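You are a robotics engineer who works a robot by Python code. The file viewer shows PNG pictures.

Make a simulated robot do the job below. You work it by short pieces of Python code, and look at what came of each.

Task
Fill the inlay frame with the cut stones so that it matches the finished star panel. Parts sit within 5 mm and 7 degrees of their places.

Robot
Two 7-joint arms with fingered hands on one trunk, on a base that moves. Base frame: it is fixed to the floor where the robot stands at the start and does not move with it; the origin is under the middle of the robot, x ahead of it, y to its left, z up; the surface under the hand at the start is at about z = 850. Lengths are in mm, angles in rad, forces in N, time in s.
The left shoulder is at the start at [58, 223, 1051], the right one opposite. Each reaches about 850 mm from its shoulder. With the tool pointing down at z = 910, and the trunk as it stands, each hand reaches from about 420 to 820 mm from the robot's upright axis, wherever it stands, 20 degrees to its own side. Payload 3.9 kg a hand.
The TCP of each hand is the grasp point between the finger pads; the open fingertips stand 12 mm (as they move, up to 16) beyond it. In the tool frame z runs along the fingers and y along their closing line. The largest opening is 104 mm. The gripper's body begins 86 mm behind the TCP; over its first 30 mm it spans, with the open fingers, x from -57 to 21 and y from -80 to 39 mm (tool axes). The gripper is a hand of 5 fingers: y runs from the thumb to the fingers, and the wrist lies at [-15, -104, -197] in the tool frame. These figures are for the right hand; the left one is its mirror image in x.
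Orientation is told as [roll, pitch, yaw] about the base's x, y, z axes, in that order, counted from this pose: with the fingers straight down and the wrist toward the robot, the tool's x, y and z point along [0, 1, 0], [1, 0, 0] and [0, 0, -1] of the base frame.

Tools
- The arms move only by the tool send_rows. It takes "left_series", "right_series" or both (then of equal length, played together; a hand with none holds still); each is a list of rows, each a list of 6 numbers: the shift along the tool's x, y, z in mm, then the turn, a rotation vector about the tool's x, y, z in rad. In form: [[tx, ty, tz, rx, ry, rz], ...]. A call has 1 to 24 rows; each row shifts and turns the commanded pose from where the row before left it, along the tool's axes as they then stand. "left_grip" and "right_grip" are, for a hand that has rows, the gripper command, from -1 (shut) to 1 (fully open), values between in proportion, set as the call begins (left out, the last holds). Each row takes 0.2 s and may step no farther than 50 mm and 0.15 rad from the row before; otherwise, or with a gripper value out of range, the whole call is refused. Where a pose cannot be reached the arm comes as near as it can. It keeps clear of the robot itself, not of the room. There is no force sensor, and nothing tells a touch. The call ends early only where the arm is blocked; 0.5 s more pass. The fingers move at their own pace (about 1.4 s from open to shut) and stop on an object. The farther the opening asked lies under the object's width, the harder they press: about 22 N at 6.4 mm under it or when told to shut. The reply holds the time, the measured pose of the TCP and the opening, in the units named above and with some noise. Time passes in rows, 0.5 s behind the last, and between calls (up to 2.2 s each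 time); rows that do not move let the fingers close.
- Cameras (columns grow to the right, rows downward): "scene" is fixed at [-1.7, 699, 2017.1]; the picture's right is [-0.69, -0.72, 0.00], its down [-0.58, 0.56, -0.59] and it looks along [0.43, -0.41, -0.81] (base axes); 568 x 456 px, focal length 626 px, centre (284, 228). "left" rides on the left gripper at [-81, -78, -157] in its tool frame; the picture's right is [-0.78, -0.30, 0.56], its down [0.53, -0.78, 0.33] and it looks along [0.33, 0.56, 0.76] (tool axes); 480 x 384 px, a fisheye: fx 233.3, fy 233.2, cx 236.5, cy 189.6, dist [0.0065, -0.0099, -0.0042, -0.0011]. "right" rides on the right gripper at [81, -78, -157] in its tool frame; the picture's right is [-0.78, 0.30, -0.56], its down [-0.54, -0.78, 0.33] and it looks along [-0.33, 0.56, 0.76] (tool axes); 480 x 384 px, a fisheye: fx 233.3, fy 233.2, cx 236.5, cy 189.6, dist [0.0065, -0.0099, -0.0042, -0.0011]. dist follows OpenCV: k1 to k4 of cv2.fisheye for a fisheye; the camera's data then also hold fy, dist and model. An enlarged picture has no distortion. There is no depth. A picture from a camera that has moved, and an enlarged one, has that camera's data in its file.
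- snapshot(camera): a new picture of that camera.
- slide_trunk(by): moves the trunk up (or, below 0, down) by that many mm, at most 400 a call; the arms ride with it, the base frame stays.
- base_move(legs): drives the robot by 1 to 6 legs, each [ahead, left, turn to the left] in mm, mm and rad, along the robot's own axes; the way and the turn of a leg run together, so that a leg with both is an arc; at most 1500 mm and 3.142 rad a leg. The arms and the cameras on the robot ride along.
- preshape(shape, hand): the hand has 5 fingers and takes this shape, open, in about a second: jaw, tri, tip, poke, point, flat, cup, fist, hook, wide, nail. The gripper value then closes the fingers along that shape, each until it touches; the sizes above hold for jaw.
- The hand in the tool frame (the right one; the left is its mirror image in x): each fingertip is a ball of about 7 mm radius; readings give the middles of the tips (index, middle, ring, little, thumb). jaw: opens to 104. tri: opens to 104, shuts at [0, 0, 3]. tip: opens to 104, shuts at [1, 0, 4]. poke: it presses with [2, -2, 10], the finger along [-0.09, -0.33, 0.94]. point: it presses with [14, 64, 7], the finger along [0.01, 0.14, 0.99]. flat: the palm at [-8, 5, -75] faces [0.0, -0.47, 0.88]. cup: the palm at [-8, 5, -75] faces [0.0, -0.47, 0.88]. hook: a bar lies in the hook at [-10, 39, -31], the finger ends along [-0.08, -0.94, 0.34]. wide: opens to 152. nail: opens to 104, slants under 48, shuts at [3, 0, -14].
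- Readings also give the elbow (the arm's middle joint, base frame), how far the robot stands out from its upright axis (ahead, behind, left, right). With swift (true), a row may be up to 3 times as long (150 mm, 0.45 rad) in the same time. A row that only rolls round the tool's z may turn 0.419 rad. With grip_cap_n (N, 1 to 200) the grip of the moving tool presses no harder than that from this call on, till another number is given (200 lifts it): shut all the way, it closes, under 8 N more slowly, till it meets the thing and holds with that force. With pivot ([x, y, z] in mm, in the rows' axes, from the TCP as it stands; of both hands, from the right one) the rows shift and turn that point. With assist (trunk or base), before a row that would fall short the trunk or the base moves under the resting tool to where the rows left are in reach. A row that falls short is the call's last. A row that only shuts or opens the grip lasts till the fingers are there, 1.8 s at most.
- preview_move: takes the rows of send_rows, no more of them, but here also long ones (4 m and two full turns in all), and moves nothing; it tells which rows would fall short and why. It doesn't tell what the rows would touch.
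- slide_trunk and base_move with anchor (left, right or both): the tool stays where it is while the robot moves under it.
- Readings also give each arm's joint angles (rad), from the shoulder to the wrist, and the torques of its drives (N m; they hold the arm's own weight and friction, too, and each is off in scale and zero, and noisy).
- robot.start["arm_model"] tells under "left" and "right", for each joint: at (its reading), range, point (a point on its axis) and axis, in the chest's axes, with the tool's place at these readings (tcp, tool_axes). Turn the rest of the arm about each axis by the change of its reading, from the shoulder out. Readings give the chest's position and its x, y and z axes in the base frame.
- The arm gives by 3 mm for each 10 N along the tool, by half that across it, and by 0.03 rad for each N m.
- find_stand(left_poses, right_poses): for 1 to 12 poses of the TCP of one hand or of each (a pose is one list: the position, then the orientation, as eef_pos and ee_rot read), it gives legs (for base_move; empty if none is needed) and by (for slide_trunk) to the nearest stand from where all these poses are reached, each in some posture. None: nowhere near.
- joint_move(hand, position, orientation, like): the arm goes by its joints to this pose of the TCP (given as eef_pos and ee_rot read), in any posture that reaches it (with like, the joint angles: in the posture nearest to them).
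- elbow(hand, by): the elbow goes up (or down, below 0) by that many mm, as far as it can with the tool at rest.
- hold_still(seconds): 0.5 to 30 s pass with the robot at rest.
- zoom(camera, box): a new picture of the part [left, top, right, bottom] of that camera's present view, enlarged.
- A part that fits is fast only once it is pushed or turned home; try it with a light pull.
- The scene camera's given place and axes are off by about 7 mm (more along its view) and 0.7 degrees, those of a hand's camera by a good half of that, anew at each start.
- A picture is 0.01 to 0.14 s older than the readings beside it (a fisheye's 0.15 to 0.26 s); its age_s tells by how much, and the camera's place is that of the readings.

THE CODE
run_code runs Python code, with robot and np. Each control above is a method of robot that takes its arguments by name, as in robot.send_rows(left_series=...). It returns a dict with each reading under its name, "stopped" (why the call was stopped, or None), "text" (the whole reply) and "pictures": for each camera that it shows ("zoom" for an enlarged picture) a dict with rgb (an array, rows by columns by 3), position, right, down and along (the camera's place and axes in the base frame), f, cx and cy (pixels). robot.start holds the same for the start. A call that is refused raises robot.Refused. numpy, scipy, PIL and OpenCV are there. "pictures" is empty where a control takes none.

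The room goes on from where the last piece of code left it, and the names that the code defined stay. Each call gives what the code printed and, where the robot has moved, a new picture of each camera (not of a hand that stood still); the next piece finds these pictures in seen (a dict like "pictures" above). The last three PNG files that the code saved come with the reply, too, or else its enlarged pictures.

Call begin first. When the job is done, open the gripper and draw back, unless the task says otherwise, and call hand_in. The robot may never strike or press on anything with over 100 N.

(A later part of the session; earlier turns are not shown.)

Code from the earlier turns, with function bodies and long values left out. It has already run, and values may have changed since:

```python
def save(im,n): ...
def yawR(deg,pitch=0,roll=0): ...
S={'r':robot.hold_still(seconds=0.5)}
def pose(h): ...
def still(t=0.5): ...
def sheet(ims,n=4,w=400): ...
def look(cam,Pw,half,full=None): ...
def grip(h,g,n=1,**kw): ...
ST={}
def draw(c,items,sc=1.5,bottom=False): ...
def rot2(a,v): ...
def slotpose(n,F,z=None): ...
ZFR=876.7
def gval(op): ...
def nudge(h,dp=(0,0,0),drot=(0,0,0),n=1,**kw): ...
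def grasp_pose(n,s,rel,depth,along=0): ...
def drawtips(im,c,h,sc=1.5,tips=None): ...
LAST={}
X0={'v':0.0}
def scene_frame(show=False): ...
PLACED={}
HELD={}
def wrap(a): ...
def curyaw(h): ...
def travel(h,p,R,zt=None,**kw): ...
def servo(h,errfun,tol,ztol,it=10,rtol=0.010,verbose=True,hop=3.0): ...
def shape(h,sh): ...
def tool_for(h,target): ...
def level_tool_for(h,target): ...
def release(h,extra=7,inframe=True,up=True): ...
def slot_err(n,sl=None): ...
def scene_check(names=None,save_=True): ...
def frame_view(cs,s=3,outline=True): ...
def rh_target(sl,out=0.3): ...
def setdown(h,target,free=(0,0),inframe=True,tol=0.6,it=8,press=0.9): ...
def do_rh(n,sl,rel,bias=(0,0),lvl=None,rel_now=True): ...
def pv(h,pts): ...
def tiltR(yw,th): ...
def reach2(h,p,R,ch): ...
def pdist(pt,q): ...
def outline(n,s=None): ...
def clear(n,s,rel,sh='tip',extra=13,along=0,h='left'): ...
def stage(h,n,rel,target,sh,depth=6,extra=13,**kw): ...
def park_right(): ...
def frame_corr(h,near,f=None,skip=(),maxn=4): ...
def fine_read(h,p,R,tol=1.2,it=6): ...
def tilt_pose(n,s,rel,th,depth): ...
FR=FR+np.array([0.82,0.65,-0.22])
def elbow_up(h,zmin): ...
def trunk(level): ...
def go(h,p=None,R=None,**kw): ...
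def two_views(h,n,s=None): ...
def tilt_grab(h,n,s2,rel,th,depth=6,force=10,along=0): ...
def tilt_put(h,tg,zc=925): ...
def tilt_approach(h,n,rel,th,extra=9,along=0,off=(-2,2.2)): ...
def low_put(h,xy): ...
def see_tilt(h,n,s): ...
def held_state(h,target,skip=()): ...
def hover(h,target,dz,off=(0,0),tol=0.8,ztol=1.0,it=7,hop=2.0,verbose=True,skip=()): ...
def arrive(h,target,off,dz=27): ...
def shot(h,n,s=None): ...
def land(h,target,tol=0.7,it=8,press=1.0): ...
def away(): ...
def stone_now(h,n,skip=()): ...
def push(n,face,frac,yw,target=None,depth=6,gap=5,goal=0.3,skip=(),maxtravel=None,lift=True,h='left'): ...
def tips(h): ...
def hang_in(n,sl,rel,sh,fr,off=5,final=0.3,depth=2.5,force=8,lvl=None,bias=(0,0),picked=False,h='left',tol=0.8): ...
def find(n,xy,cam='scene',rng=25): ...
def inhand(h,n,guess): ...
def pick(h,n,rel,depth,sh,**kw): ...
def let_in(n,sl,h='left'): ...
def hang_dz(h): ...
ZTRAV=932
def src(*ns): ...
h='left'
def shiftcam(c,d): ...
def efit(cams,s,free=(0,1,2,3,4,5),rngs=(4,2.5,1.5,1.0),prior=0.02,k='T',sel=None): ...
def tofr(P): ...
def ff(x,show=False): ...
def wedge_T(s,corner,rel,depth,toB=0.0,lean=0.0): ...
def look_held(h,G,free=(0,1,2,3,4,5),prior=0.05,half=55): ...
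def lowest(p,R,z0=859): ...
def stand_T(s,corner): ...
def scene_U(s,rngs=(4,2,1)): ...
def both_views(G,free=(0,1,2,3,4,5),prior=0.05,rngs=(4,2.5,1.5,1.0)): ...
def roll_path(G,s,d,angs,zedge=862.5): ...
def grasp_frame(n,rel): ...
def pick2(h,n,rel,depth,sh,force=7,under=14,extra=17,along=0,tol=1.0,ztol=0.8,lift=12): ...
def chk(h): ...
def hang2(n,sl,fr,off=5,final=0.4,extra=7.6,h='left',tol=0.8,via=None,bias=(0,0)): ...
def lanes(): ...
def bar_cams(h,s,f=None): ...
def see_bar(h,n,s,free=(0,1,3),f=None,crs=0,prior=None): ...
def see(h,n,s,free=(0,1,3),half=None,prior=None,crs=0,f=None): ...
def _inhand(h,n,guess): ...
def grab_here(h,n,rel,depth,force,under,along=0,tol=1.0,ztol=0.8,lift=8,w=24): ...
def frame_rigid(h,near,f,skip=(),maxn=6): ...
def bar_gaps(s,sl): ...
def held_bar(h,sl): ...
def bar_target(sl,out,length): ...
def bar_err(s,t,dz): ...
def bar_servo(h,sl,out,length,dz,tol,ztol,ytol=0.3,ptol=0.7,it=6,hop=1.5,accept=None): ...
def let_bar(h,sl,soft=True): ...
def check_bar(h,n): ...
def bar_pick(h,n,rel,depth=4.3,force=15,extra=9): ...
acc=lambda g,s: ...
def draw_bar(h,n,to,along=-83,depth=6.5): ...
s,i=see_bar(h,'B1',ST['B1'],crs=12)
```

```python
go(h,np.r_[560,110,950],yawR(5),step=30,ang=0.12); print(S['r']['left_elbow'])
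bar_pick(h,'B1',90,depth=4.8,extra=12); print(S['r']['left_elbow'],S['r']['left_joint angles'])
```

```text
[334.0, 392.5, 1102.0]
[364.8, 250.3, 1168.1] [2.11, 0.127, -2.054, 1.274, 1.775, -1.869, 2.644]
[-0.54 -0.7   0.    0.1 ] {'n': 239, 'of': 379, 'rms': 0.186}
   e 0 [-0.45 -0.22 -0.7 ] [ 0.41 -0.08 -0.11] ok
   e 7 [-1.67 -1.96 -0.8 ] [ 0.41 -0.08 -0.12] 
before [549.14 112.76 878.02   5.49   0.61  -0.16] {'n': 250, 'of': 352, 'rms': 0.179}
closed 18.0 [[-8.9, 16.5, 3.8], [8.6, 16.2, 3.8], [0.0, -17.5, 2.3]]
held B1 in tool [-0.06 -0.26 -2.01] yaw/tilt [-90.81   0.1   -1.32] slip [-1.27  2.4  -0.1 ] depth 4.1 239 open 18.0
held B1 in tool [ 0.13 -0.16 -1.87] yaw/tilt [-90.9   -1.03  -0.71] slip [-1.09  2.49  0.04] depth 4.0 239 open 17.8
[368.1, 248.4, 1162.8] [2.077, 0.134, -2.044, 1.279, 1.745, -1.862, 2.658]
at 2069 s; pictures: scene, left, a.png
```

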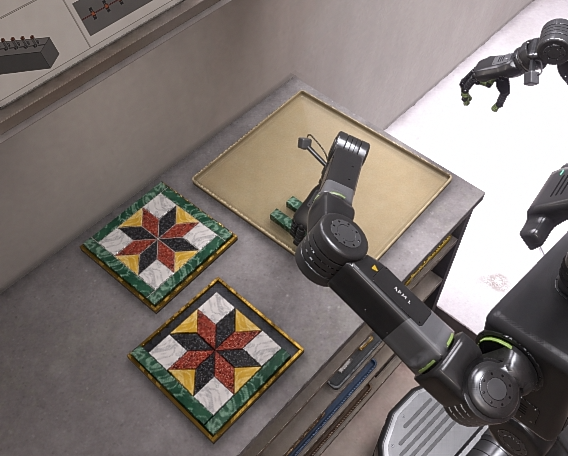

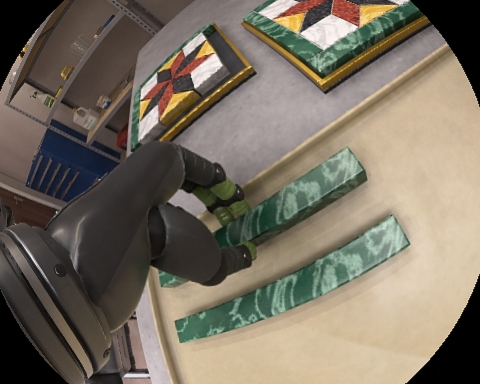

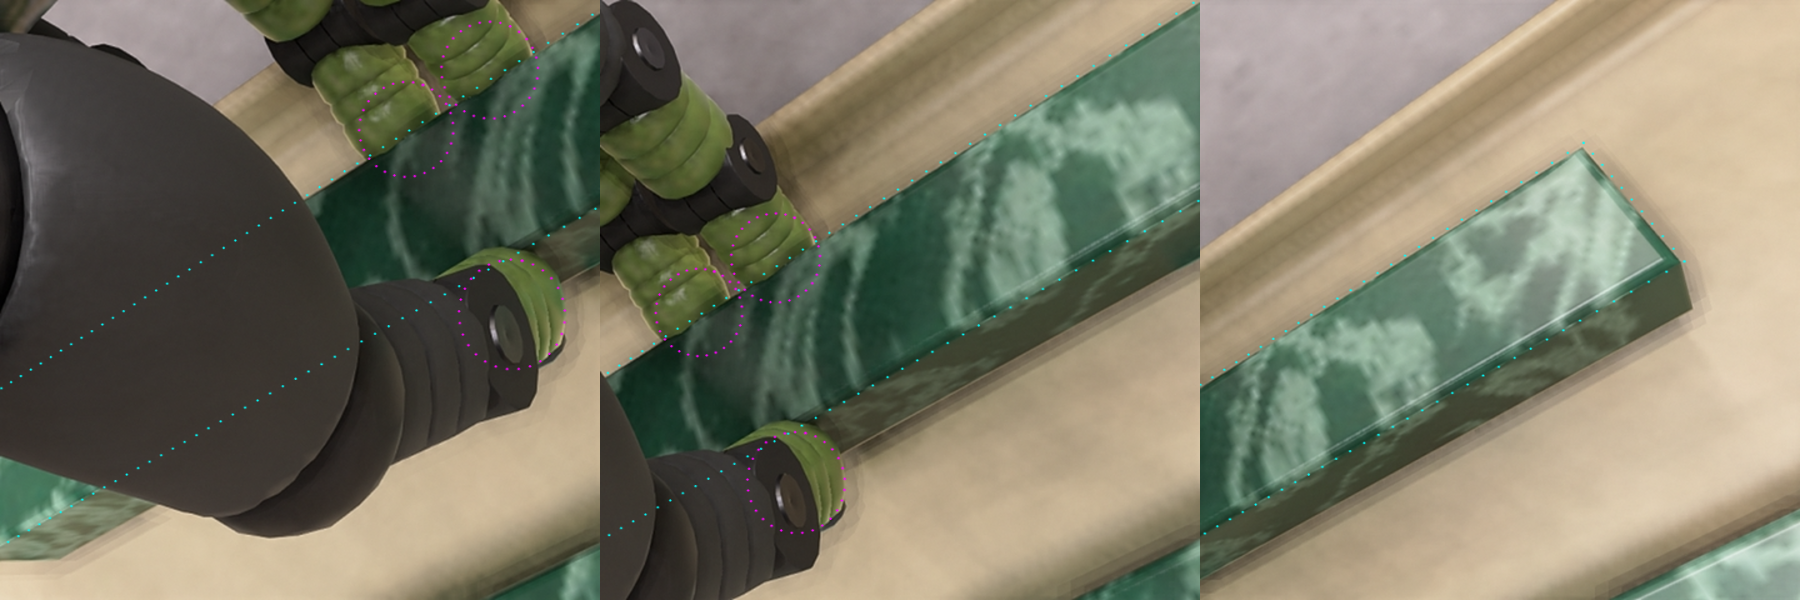

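```python
sl='Bs3'; t=bar_target(sl,6,-1)
go(h,np.r_[pose(h)[0][:2],912],step=10)
go(h,np.r_[555,100,912],yawR(5),step=20,ang=0.06); still(); chk(h); print(S['r']['left_elbow'])
go(h,np.r_[545,110,912],yawR(-86),step=20,ang=0.06); still(); chk(h); print(S['r']['left_elbow'])
assert HELD[h]['zg']<1.8
p,R=level_tool_for(h,t); print(elbow_up(h,1040),pv(h,[(np.r_[p[:2],912],R),(p+[0,0,11],R)]))
go(h,np.r_[p[:2],912],R,step=20); go(h,p+[0,0,27],R,step=8); still(); print(S['r']['left_elbow'],S['r']['left_joint angles'])
s,g,ok=bar_servo(h,sl,5.5,-0.8,26,1.6,2.2,0.45,0.7); print(LAST['used'],HELD[h]['zg'])
save(sheet([drawtips(draw(c,[]),c,h,tips=tips(h)) for c in LAST['cs']],3,600),'a.png')
```

```text
held B1 in tool [ 1.2  -0.97 -1.59] yaw/tilt [-91.29  -2.03  -0.65] slip [-0.02  1.68  0.31] depth 3.7 245 open 18.2
[321.4, 369.5, 1186.9]
held B1 in tool [ 0.15  0.14 -0.59] yaw/tilt [-91.55  -2.    -0.47] slip [-1.07  2.8   1.31] depth 2.7 206 open 18.1
[320.2, 406.9, 1101.8]
1101.8 every row is in reach
[196.2, 519.0, 1079.6] [1.92, 1.192, -1.681, 1.555, 2.231, -1.354, -1.171]
   0 e [1.4 0.8 0.7] rot [ 0.04 -0.71  0.2 ] {'rim': [-3.8, -3.0], 'inner': (5.3, 'S4'), 'rimend': 3.6, 'innerend': -2.0, 'barside': 4.8, 'z': [26.4, 24.3]} tcp z 902.4 
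   1 e [-0.2  0.8  0.2] rot [ 0.   -0.04  0.25] {'rim': [-3.9, -2.9], 'inner': (5.3, 'S4'), 'rimend': 2.2, 'innerend': -0.6, 'barside': 4.8, 'z': [25.7, 26.0]} tcp z 903.1 ok
[('T1', [-0.0, -0.9]), ('R1', [-0.2, -1.0]), ('S4', [-0.0, -1.1]), ('K2', [-0.2, -0.9]), ('S2', [0.0, -0.9]), ('K4', [-0.1, -1.1])] 1.1140331705989865
at 2092 s; pictures: scene, left, a.png
```

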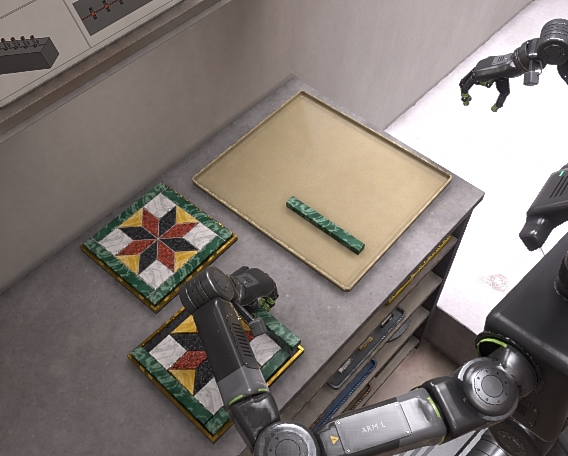

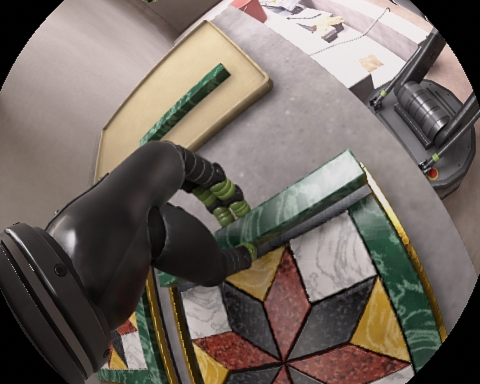

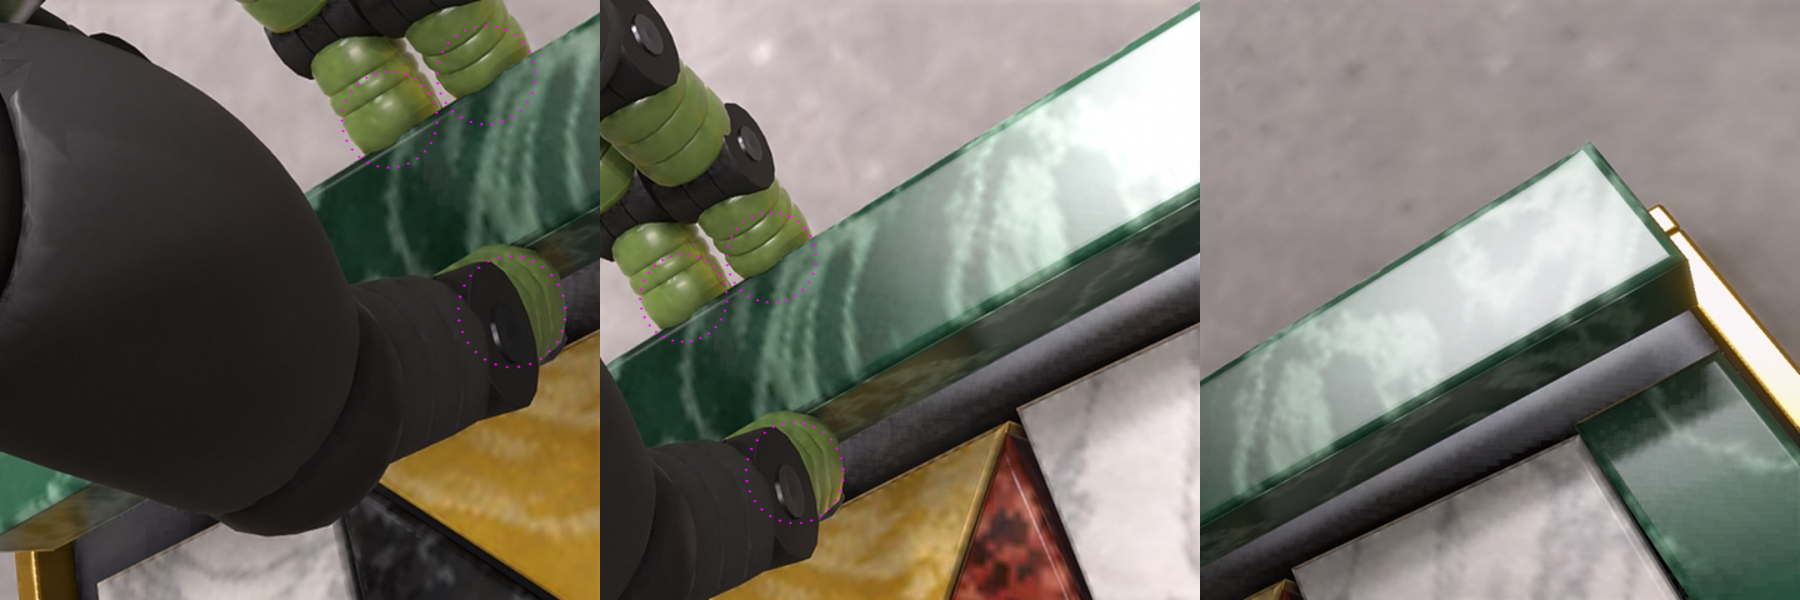

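```python
nudge(h,(0,0,-(s[2]-ZFR-13.5)),n=4); still()
s,g,ok=bar_servo(h,sl,3.2,-0.5,12.3,1.4,1.5,0.35,0.7)
acc=lambda g,s: g['rim'].min()>0.7 and 0.6<g['rimend']<2.4 and g['z'].max()<14.5
s,g,ok=bar_servo(h,sl,0.2,0,11.3,0.6,1.0,it=8,hop=1.0,accept=acc); print(LAST['used'])
save(sheet([drawtips(draw(c,[]),c,h,tips=tips(h)) for c in LAST['cs']],3,600),'a.png')
```

```text
0 e [ 0.6 -2.5 -1. ] rot [ 0.01 -0.14 -0.37] {'rim': [-3.8, -5.1], 'inner': (6.4, 'S2'), 'rimend': 2.7, 'innerend': -1.2, 'barside': 6.9, 'z': [13.3, 13.3]} tcp z 890.3 
   1 e [-0.7  0.2 -0.6] rot [ 0.01 -0.13 -0.28] {'rim': [-1.3, -2.3], 'inner': (3.9, 'S2'), 'rimend': 1.4, 'innerend': 0.2, 'barside': 4.1, 'z': [12.9, 12.9]} tcp z 890.0 ok
   0 e [-0.2 -2.8 -1.6] rot [ 0.   -0.07 -0.37] {'rim': [-1.0, -2.4], 'inner': (3.7, 'S2'), 'rimend': 1.4, 'innerend': 0.1, 'barside': 4.2, 'z': [12.8, 13.0]} tcp z 890.0 
   1 e [ 0.6 -1.2 -0.5] rot [ 0.   -0.05  0.1 ] {'rim': [-0.3, 0.1], 'inner': (2.0, 'S4'), 'rimend': 2.2, 'innerend': -0.6, 'barside': 1.7, 'z': [11.7, 12.0]} tcp z 887.1 
   2 e [-0.4 -0.  -0.6] rot [ 0.03 -0.57  0.33] {'rim': [0.6, 1.8], 'inner': (0.6, 'S4'), 'rimend': 1.0, 'innerend': 0.5, 'barside': -0.0, 'z': [12.8, 11.0]} tcp z 888.2 
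   3 e [ 0.5  0.3 -0.4] rot [ 0.   -0.04 -0.14] {'rim': [1.8, 1.3], 'inner': (0.5, 'S4'), 'rimend': 2.1, 'innerend': -0.5, 'barside': 0.6, 'z': [11.7, 11.8]} tcp z 888.4 ok
[('T1', [-0.0, -0.7]), ('R1', [-0.2, -0.7]), ('S4', [-0.2, -0.5]), ('K2', [-0.1, -0.6]), ('S2', [0.2, -0.8]), ('K4', [-0.1, -0.6])]
at 2101 s; pictures: scene, left, a.png
```

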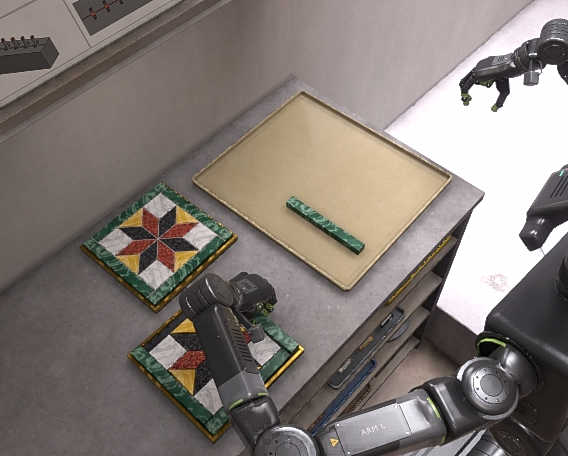

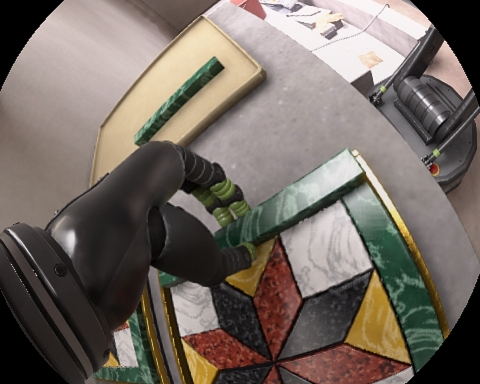

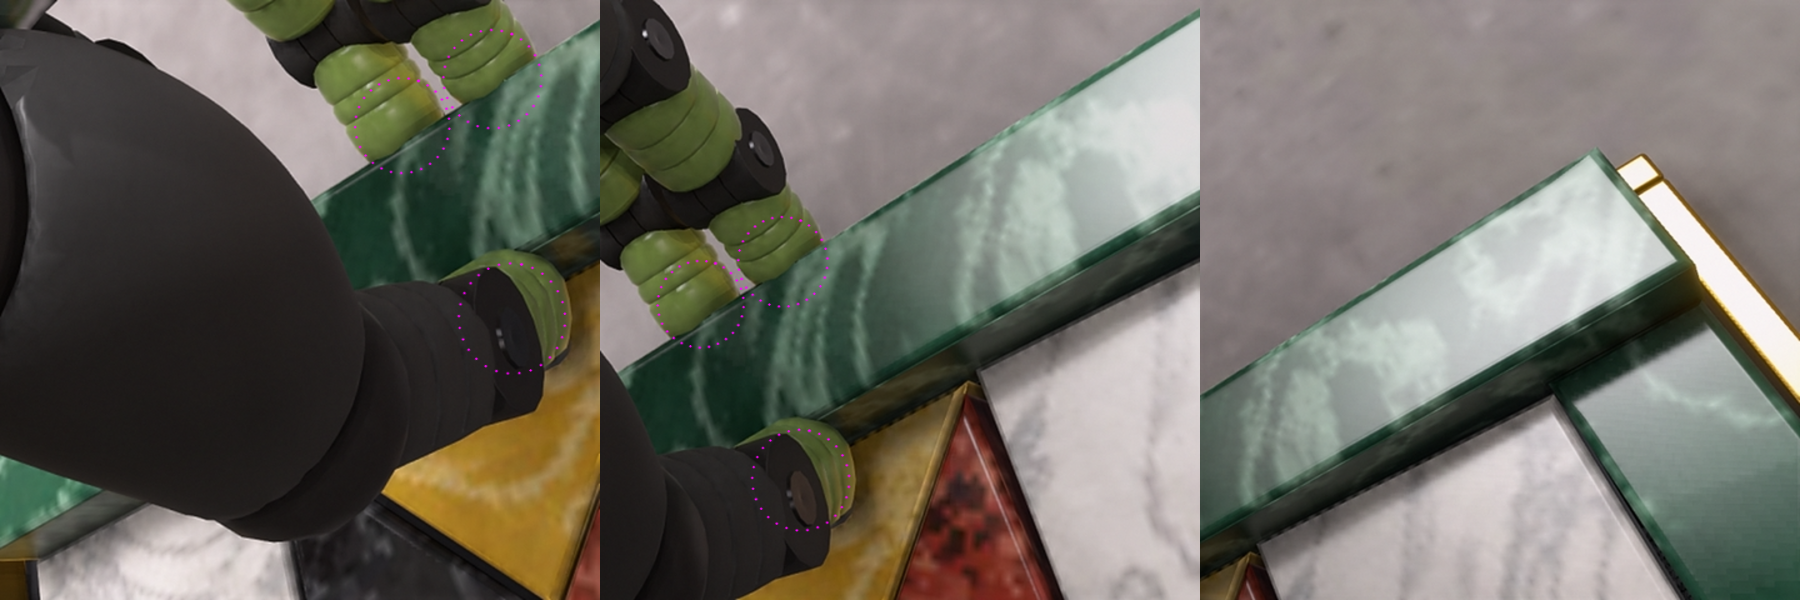

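```python
let_bar(h,sl); nudge(h,(0,0,20),n=3); nudge(h,(0,0,24),n=2)
travel(h,np.r_[560,180,ZTRAV],yawR(-40)); travel(h,np.r_[570,-20,ZTRAV+15],yawR(0)); still(); scene_check(); lanes()
print(bar_gaps(slotpose('Bs0',FR,ZFR),'Bs0'))
```

```text
cap 5 18.9
  cap 2.5 19.9
  cap 1.2 12.1
lies [ 479.23  331.2   876.72 -176.47   -0.49    0.57] {'n': 228, 'of': 329, 'rms': 0.167} flat fit {'n': 224, 'of': 334, 'rms': 0.16} [-0.32  0.06  0.31] {'rim': array([2.3, 1.1]), 'inner': (0.4, 'S2'), 'rimend': np.float64(1.3), 'innerend': np.float64(0.3), 'barside': np.float64(0.7), 'z': array([0., 0.])}
K3 Ks0 err [-0.23  0.77 -0.72] change [0.   0.02 0.04] 139 
R3 Rs1 err [-0.32 -0.53 -0.5 ] change [-0.01  0.    0.01] 152 
K1 Ks2 err [-0.63 -0.35 -0.14] change [ 0.03  0.03 -0.03] 135 
R4 Rs3 err [ 0.05  0.74 -0.37] change [0.   0.   0.01] 130 
K4 Ks4 err [-0.12  0.35  0.25] change [ 0.01 -0.03 -0.06] 127 
R1 Rs5 err [0.97 1.13 0.21] change [-0.01 -0.   -0.01] 147 
K2 Ks6 err [ 0.55 -0.71 -0.25] change [-0.01 -0.01 -0.03] 125 
R2 Rs7 err [ 0.39 -0.97 -0.45] change [0.01 0.   0.03] 148 
S1 Ss0 err [-0.7  -0.06  0.36] change [ 0.   -0.   -0.01] 186 
S3 Ss1 err [0.32 0.02 0.12] change [ 0.02  0.01 -0.  ] 176 
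S4 Ss2 err [ 0.54  0.4  -1.73] change [0.01 0.19 0.19] 164 
S2 Ss3 err [ 0.59  0.21 -0.48] change [ 0.02 -0.   -0.01] 159 
T4 Ts2 err [0.68 0.28 0.31] change [-0.01 -0.02 -0.  ] 70 
T3 Ts1 err [-0.41 -1.31 -1.85] change [-0.01  0.01  0.04] 78 
T2 Ts0 err [ 0.39 -1.6   0.37] change [-0.02 -0.02  0.07] 72 
T1 Ts3 err [-0.79 -0.01 -0.34] change [-0.11 -0.19  0.07] 76 
B4 Bs1 err [ 0.34 -0.62  0.2 ] change [ 0.01  0.02 -0.01] 244 
B3 Bs2 err [ 0.22 -0.33  0.31] change [-0.03  0.44 -0.02] 284 
B1 Bs3 err [-0.4   0.13  0.27] change [-0.09  0.07 -0.04] 216 
{'far': [(25.8, 'S2'), (26.0, 'T2'), (27.1, 'R2')], 'left': [(26.5, 'S1'), (26.6, 'S3'), (26.8, 'T3')], 'near': [(26.4, 'S4'), (26.9, 'S3'), (27.1, 'T4')], 'right': [(26.3, 'S4'), (26.4, 'T1'), (26.6, 'K2')]}
{'rim': array([1.7, 1.7]), 'inner': (0.2, 'S2'), 'rimend': np.float64(1.7), 'innerend': np.float64(0.7), 'barside': np.float64(1.3), 'z': array([0., 0.])}
at 2115 s; pictures: scene, left, a.png, frame.png
```

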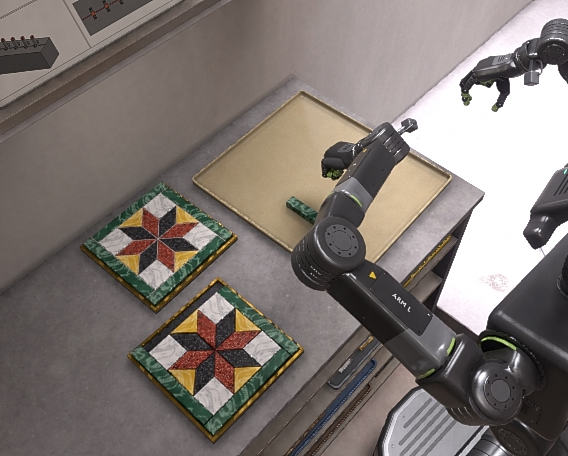

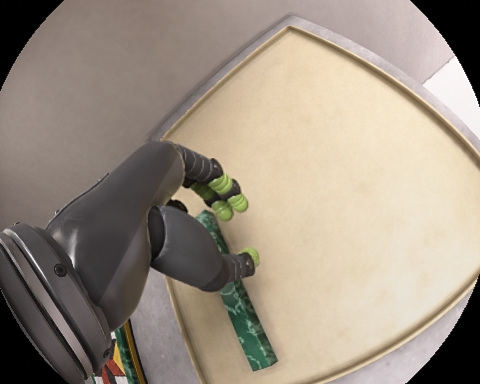

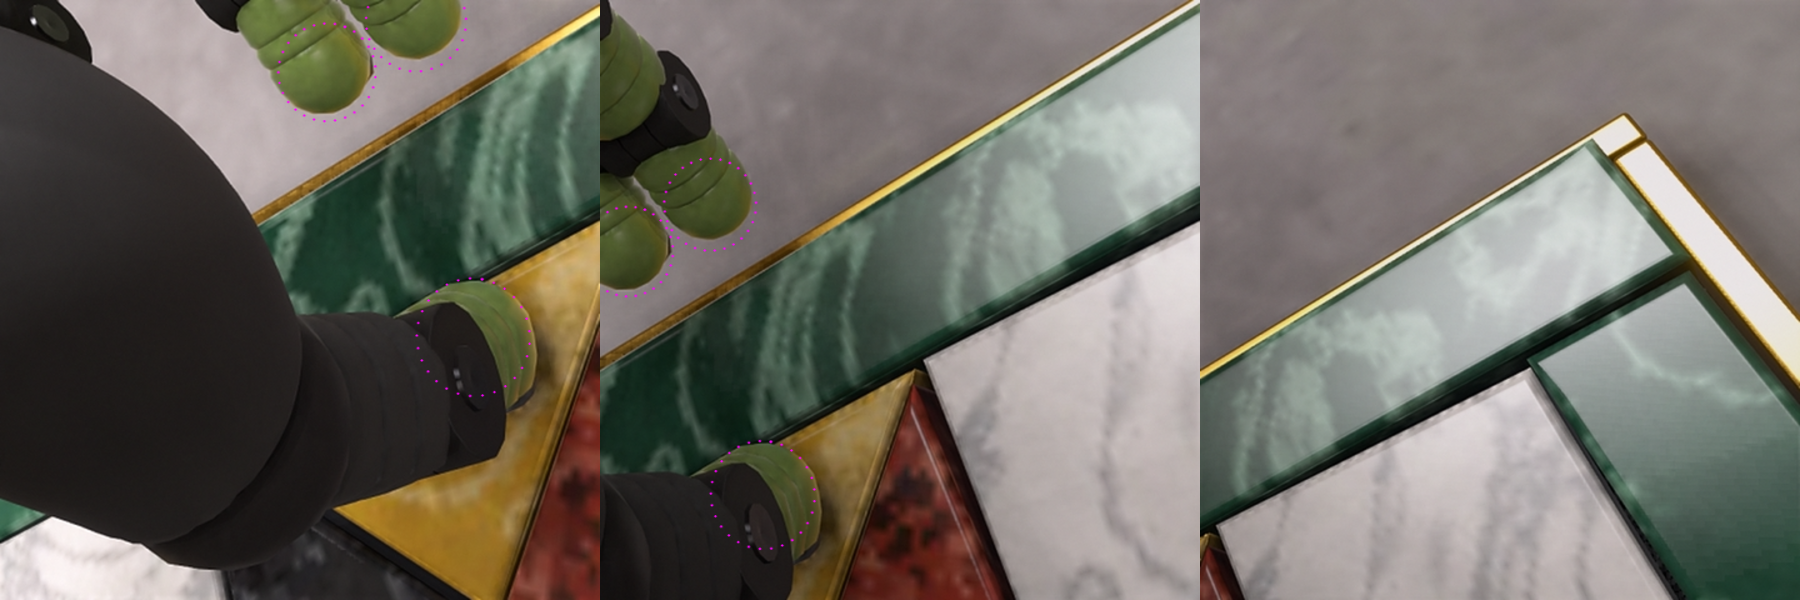

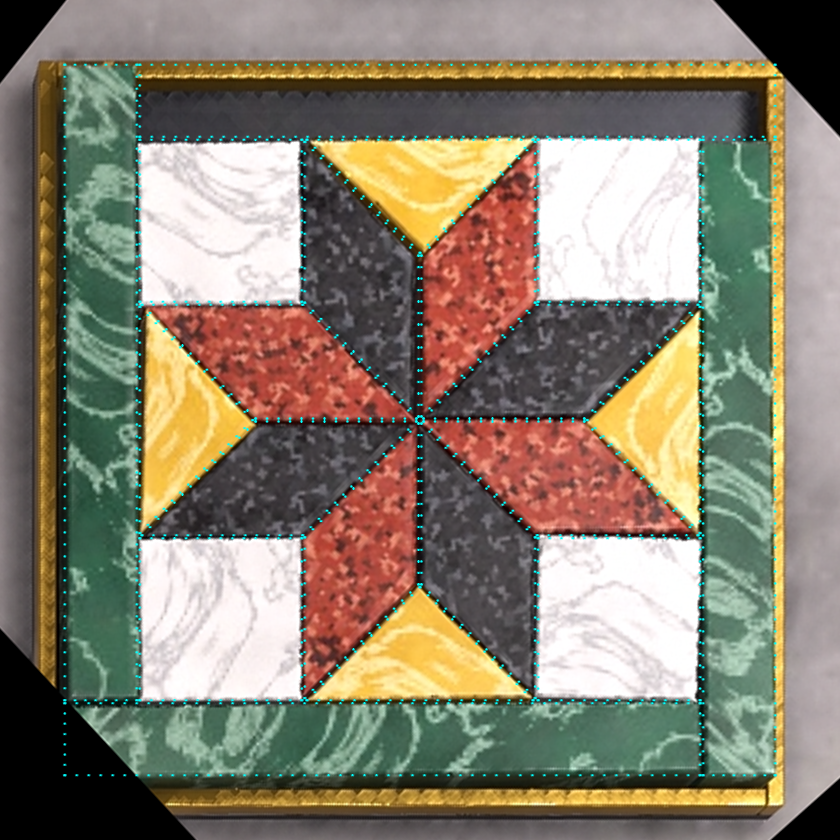

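```python
bar_pick(h,'B2',90,depth=4.8,extra=12); print(S['r']['left_elbow'],S['r']['left_joint angles'])
```

```text
[372.1, 196.2, 1133.1] [1.969, -0.024, -1.885, 1.051, 1.639, -2.0, 2.621]
[ 0.29  1.85  0.   -0.07] {'n': 231, 'of': 383, 'rms': 0.221}
   e 2 [-0.2  -0.31  1.1 ] [-0.22 -0.08 -0.12] ok
   e 3 [ 0.72 -0.87 -0.2 ] [-0.22 -0.08 -0.16] ok
before [554.82  55.59 877.5    5.21   1.03  -0.26] {'n': 289, 'of': 343, 'rms': 0.166}
closed 21.6 [[-7.4, 16.9, 3.5], [9.3, 16.9, 3.5], [0.4, -17.0, 2.7]]
held B2 in tool [-1.28 -0.81 -0.52] yaw/tilt [-89.69  -0.68  -0.38] slip [-0.29  0.59  1.49] depth 3.1 281 open 21.5
held B2 in tool [-1.2  -0.82 -0.64] yaw/tilt [-89.93  -0.76  -0.4 ] slip [-0.21  0.58  1.37] depth 3.2 293 open 21.5
[376.8, 197.7, 1128.6] [1.97, -0.021, -1.913, 1.073, 1.66, -1.974, 2.651]
at 2138 s; pictures: scene, left, a.png
```

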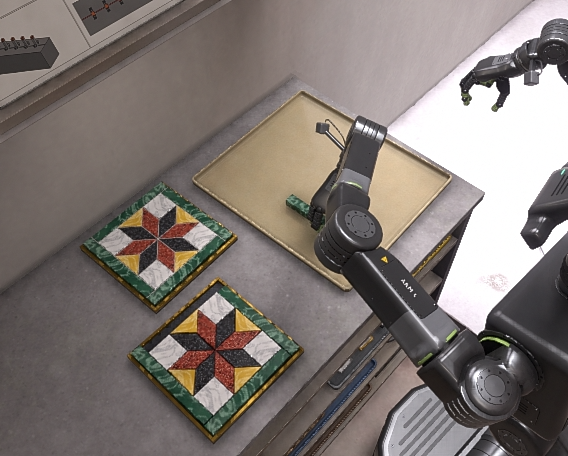

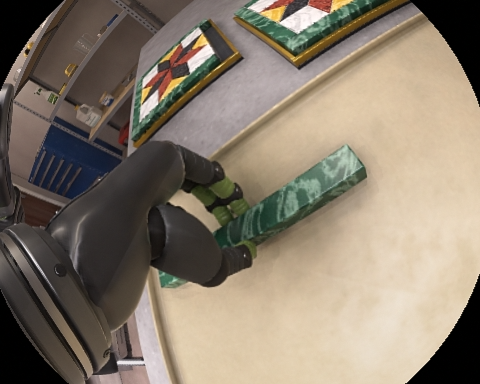

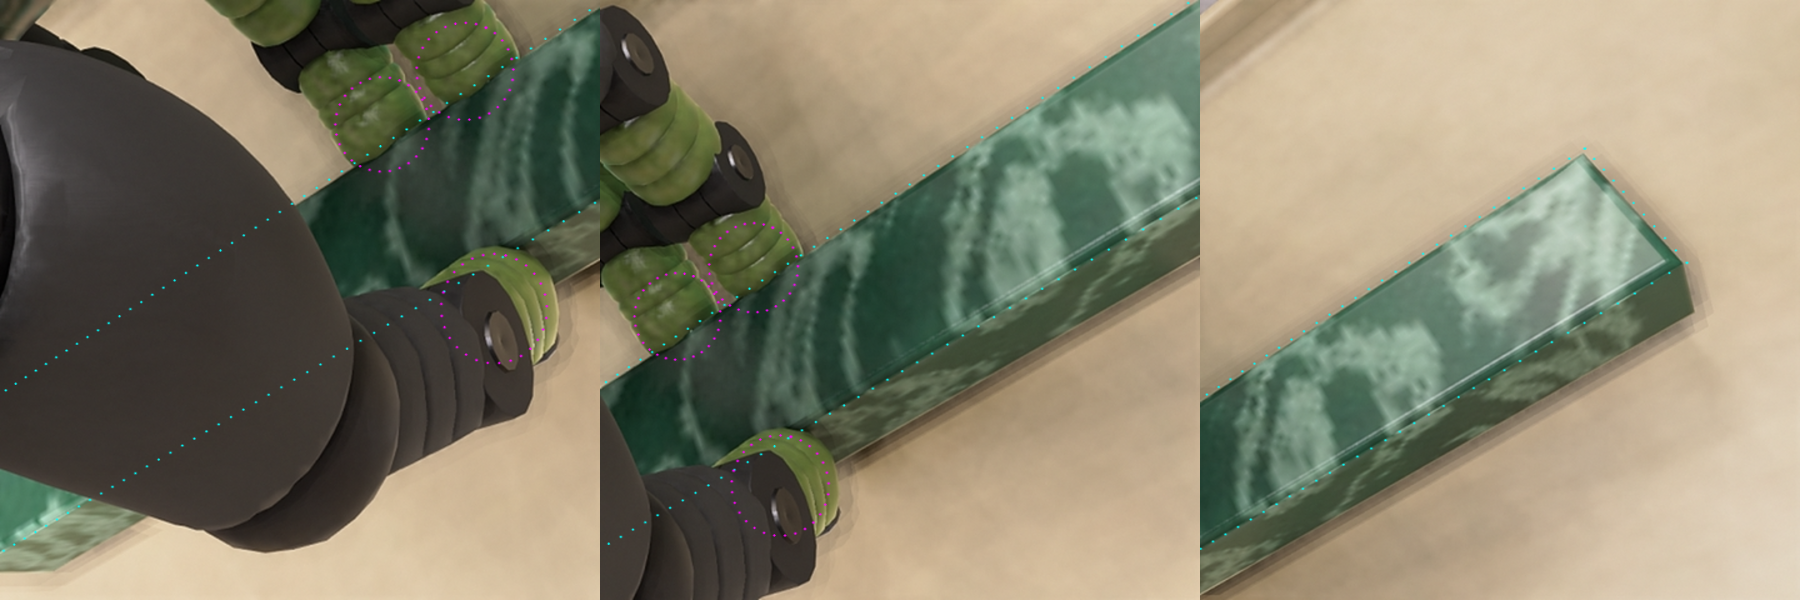

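```python
sl='Bs0'; t=bar_target(sl,6,5)
go(h,np.r_[pose(h)[0][:2],912],step=10)
go(h,np.r_[565,70,912],yawR(4),step=20,ang=0.06); still(); chk(h); print(S['r']['left_elbow'])
assert HELD[h]['zg']<2.2
p,R=level_tool_for(h,t); print(elbow_up(h,1040),pv(h,[(np.r_[p[:2],912],R),(p+[0,0,11],R)]))
go(h,np.r_[p[:2],912],R,step=20); go(h,p+[0,0,27],R,step=8); still(); print(S['r']['left_elbow'],S['r']['left_joint angles'])
s,g,ok=bar_servo(h,sl,5.5,5,26,1.5,2.2,0.45,0.7); print(LAST['used'],HELD[h]['zg'])
save(sheet([drawtips(draw(c,[]),c,h,tips=tips(h)) for c in LAST['cs']],3,600),'a.png')
```

```text
held B2 in tool [-1.47  0.26  0.36] yaw/tilt [-90.    -0.75  -0.36] slip [-0.48  1.67  2.37] depth 2.2 295 open 21.5
[337.4, 349.4, 1176.8]
1176.8 every row is in reach
[197.3, 515.7, 1111.8] [2.121, 1.147, -1.981, 1.506, 1.443, -0.946, 0.483]
   0 e [ 1.6 -1.1 -0.9] rot [-0.33 -0.02 -1.3 ] {'rim': [-2.7, -7.4], 'inner': (6.2, 'S1'), 'rimend': -1.9, 'innerend': 3.8, 'barside': 9.9, 'z': [26.2, 27.5]} tcp z 903.4 
   1 e [ 0.4 -0.9 -1.9] rot [0.13 0.01 0.18] {'rim': [-5.1, -4.5], 'inner': (6.6, 'S2'), 'rimend': -3.0, 'innerend': 5.4, 'barside': 7.5, 'z': [28.1, 27.7]} tcp z 903.8 ok
[('T2', [0.6, 0.5]), ('R2', [0.3, 0.5]), ('S2', [0.4, 0.3]), ('K3', [0.4, 0.7]), ('S1', [0.6, 1.0]), ('K2', [0.0, 0.3])] -0.46465242069814394
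at 2156 s; pictures: scene, left, a.png
```

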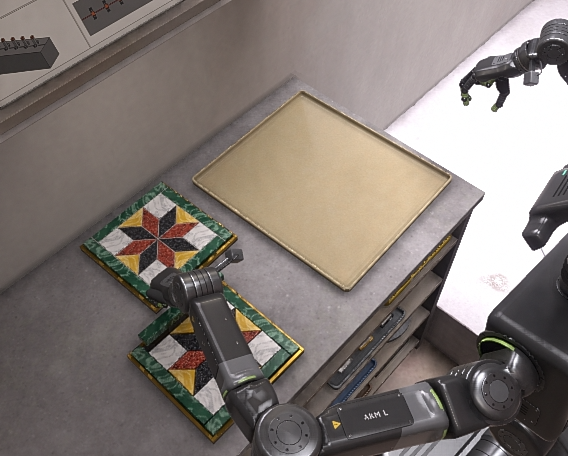

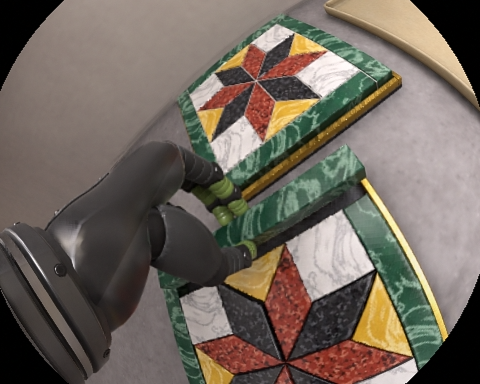

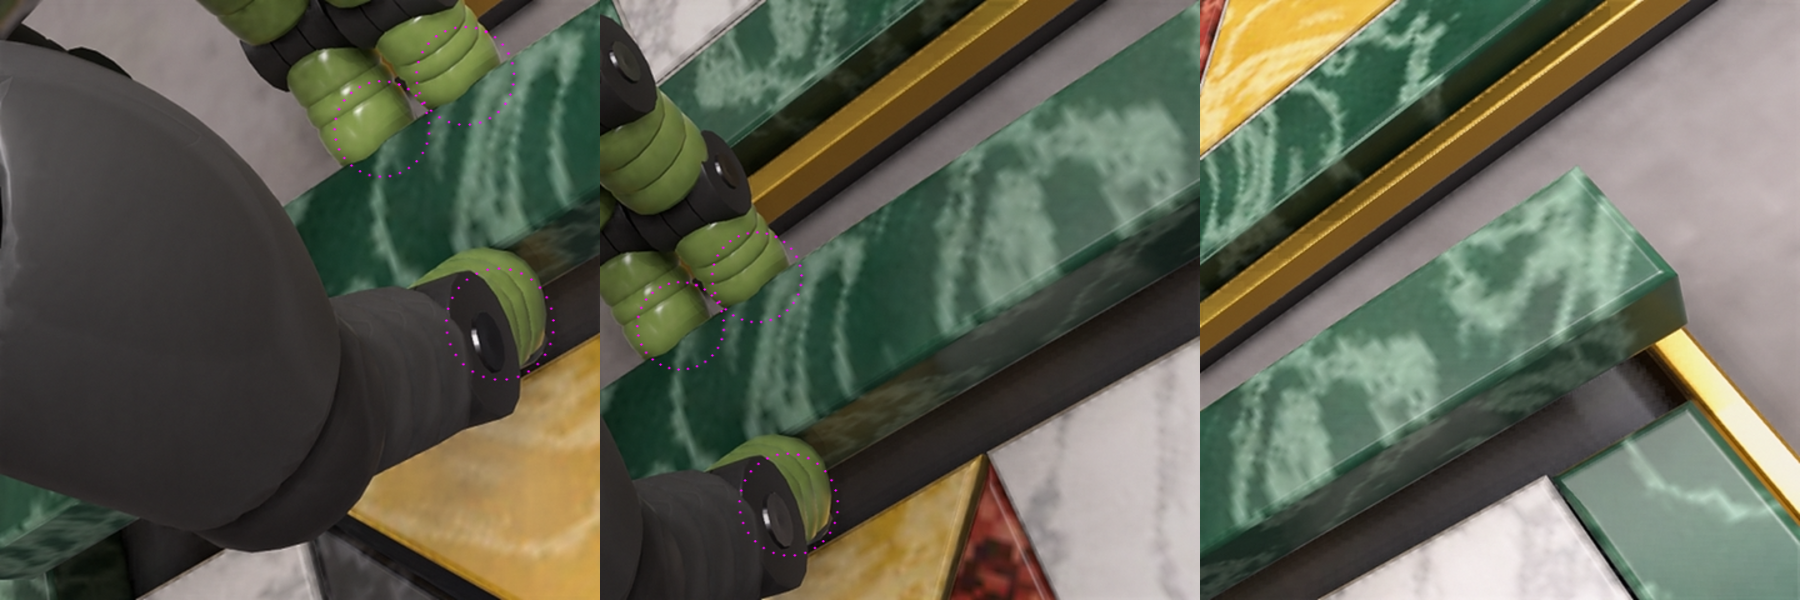

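```python
nudge(h,(0,0,-(s[2]-ZFR-13.5)),n=4); still()
s,g,ok=bar_servo(h,sl,3.2,2.6,12.3,1.3,1.5,0.35,0.7)
acc=lambda g,s: g['rim'].min()>0.6 and 0.8<g['rimend']<2.6 and g['z'].max()<14
s,g,ok=bar_servo(h,sl,0.3,0.2,11.2,0.6,1.0,it=9,hop=1.0,accept=acc); print(LAST['used'])
save(sheet([drawtips(draw(c,[]),c,h,tips=tips(h)) for c in LAST['cs']],3,600),'a.png')
```

```text
0 e [-1.5 -2.3  0.6] rot [0.   0.   1.08] {'rim': [-5.9, -1.9], 'inner': (4.8, 'S2'), 'rimend': -2.7, 'innerend': 4.7, 'barside': 5.0, 'z': [11.7, 11.7]} tcp z 888.2 
   1 e [-2.2 -0.7 -1.4] rot [-0.11 -0.01  0.82] {'rim': [-3.7, -0.7], 'inner': (3.4, 'S2'), 'rimend': -3.3, 'innerend': 5.3, 'barside': 3.8, 'z': [13.5, 13.8]} tcp z 889.8 
   2 e [-0.5 -0.6  1.2] rot [ 0.18  0.01 -0.06] {'rim': [-2.0, -2.3], 'inner': (4.0, 'S2'), 'rimend': -1.5, 'innerend': 3.9, 'barside': 5.3, 'z': [11.5, 10.8]} tcp z 888.7 ok
   0 e [-2.9 -3.6  0. ] rot [ 0.15  0.01 -0.08] {'rim': [-2.0, -2.3], 'inner': (4.0, 'S2'), 'rimend': -1.5, 'innerend': 3.9, 'barside': 5.3, 'z': [11.5, 10.8]} tcp z 888.7 
   1 e [-0.4 -0.6 -0.5] rot [-0.28 -0.02 -1.3 ] {'rim': [3.2, -1.6], 'inner': (0.4, 'S1'), 'rimend': 0.9, 'innerend': 1.0, 'barside': 4.2, 'z': [11.2, 12.3]} tcp z 889.9 
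   2 e [-0.  -0.1 -0.6] rot [-0.08 -0.01 -0.89] {'rim': [3.0, -0.3], 'inner': (0.4, 'T2'), 'rimend': 1.3, 'innerend': 0.8, 'barside': 3.0, 'z': [11.7, 11.9]} tcp z 888.4 
   3 e [ 0.3 -0.3 -0.4] rot [0.37 0.02 0.86] {'rim': [-0.6, 2.6], 'inner': (0.1, 'S2'), 'rimend': 1.5, 'innerend': 0.6, 'barside': 0.4, 'z': [12.2, 10.9]} tcp z 888.8 
   4 e [-0.9  0.4 -0.2] rot [0.6  0.04 0.32] {'rim': [1.1, 2.3], 'inner': (-0.0, 'S2'), 'rimend': 0.3, 'innerend': 2.0, 'barside': 0.7, 'z': [12.5, 10.3]} tcp z 888.3 
   5 e [-0.4  0.3 -1.7] rot [ 0.33  0.02 -0.  ] {'rim': [1.5, 1.5], 'inner': (0.3, 'S2'), 'rimend': 1.0, 'innerend': 1.4, 'barside': 1.5, 'z': [13.4, 12.4]} tcp z 888.3 ok
[('T2', [0.8, 1.7]), ('R2', [0.8, 1.7]), ('S2', [0.6, 1.2]), ('K3', [0.7, 1.9]), ('S1', [0.7, 2.6]), ('K2', [0.7, 1.3])]
at 2170 s; pictures: scene, left, a.png
```

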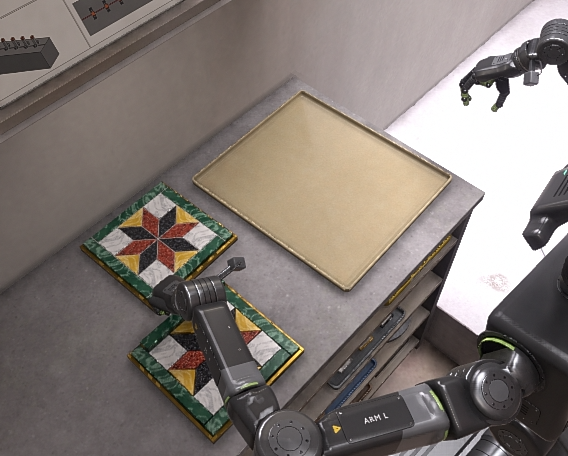

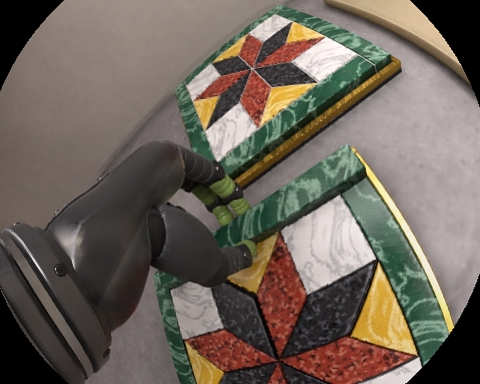

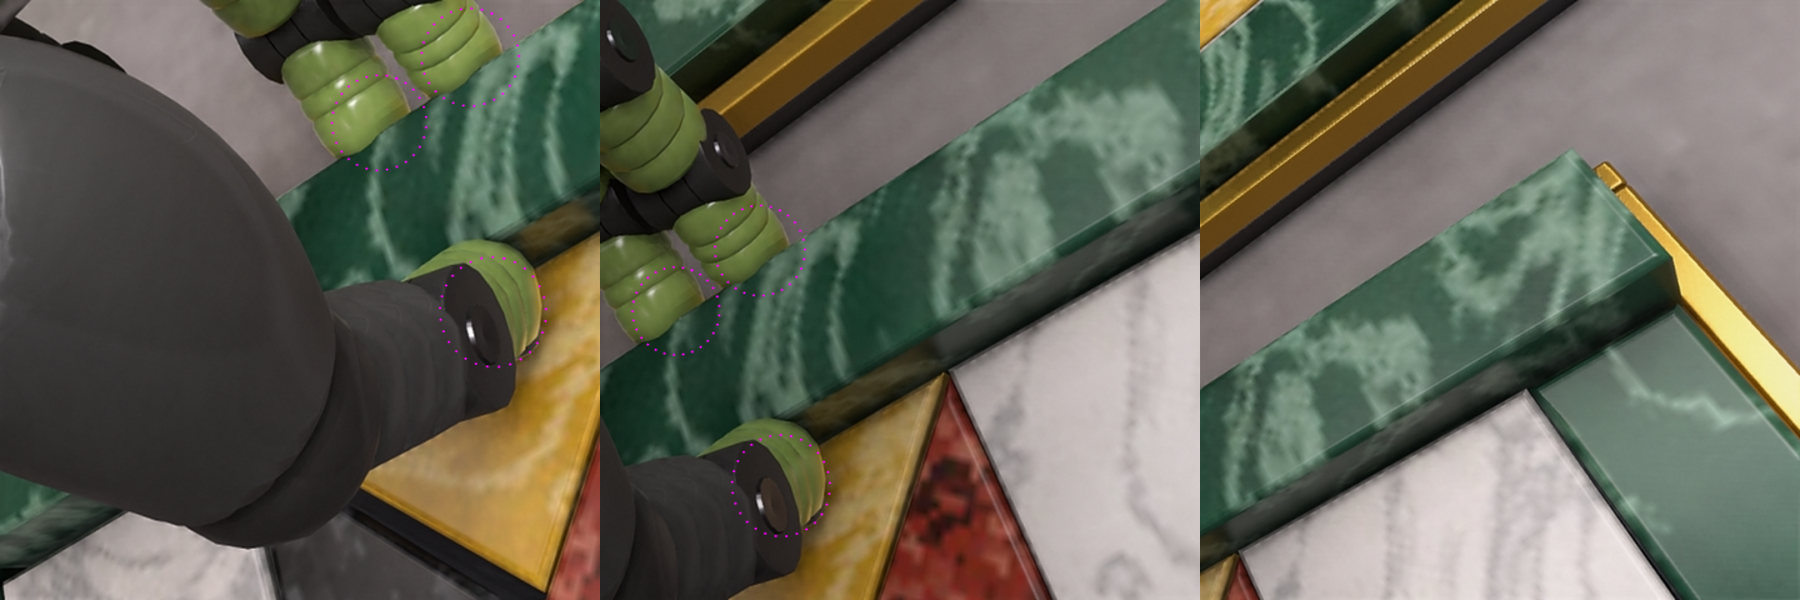

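```python
let_bar(h,sl); nudge(h,(0,0,20),n=3); nudge(h,(0,0,30),n=2)
travel(h,np.r_[590,200,950],yawR(0)); travel(h,np.r_[570,-20,960],yawR(0)); still(); print(scene_frame()); scene_check()
```

```text
cap 5 23.3
  cap 2.5 16.4
  cap 1.2 13.8
lies [592.28 432.92 877.12 -86.16  -0.55  -0.9 ] {'n': 318, 'of': 373, 'rms': 0.152} flat fit {'n': 311, 'of': 369, 'rms': 0.178} [-0.05  1.05  0.57] {'rim': array([2.8, 0.7]), 'inner': (0.3, 'T2'), 'rimend': np.float64(2.6), 'innerend': np.float64(-0.4), 'barside': np.float64(2.2), 'z': array([0., 0.])}
frame in scene [485.08 438.25   3.49] 62 40 {'o0': (17, 0.18), 'i1': (14, 0.44), 'o3': (17, 0.18), 'i2': (14, 0.5)}
[485.08 438.25   3.49]
K3 Ks0 err [-0.24  0.75 -0.76] change [-0.   -0.02 -0.04] 135 
R3 Rs1 err [-0.32 -0.54 -0.51] change [ 0.01 -0.   -0.02] 152 
K1 Ks2 err [-0.66 -0.37 -0.12] change [-0.03 -0.03  0.03] 116 
R4 Rs3 err [ 0.04  0.73 -0.38] change [-0.01 -0.   -0.01] 128 
K4 Ks4 err [-0.13  0.38  0.34] change [-0.01  0.03  0.09] 123 
R1 Rs5 err [0.97 1.13 0.22] change [-0.    0.    0.01] 145 
K2 Ks6 err [ 0.57 -0.7  -0.2 ] change [0.01 0.01 0.04] 127 
R2 Rs7 err [ 0.38 -0.97 -0.47] change [-0.01 -0.   -0.02] 142 
S1 Ss0 err [-0.83 -0.02  0.53] change [-0.13  0.02  0.17] 183 
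S3 Ss1 err [0.3  0.01 0.1 ] change [-0.02 -0.01 -0.01] 179 
S4 Ss2 err [ 0.55  0.4  -1.7 ] change [0.   0.   0.03] 161 
S2 Ss3 err [ 0.08  0.07 -0.57] change [-0.49 -0.17 -0.09] 162 
T4 Ts2 err [0.69 0.29 0.32] change [0.   0.   0.01] 68 
T3 Ts1 err [-0.42 -1.31 -1.93] change [-0.01 -0.   -0.09] 70 
T2 Ts0 err [ 0.16 -1.62 -0.19] change [-0.23 -0.03 -0.56] 73 
T1 Ts3 err [-0.81  0.   -0.3 ] change [-0.02  0.01  0.04] 73 
B4 Bs1 err [ 0.33 -0.64  0.21] change [-0.01 -0.02  0.01] 230 
B3 Bs2 err [ 0.22 -0.33  0.31] change [-0.01  0.    0.  ] 277 
B1 Bs3 err [-0.39  0.14  0.28] change [0.01 0.01 0.01] 205 
B2 Bs0 err [-0.38  0.91  0.43] change [-0.33 -0.16 -0.14] 272
at 2185 s; pictures: scene, left, a.png, frame.png
```

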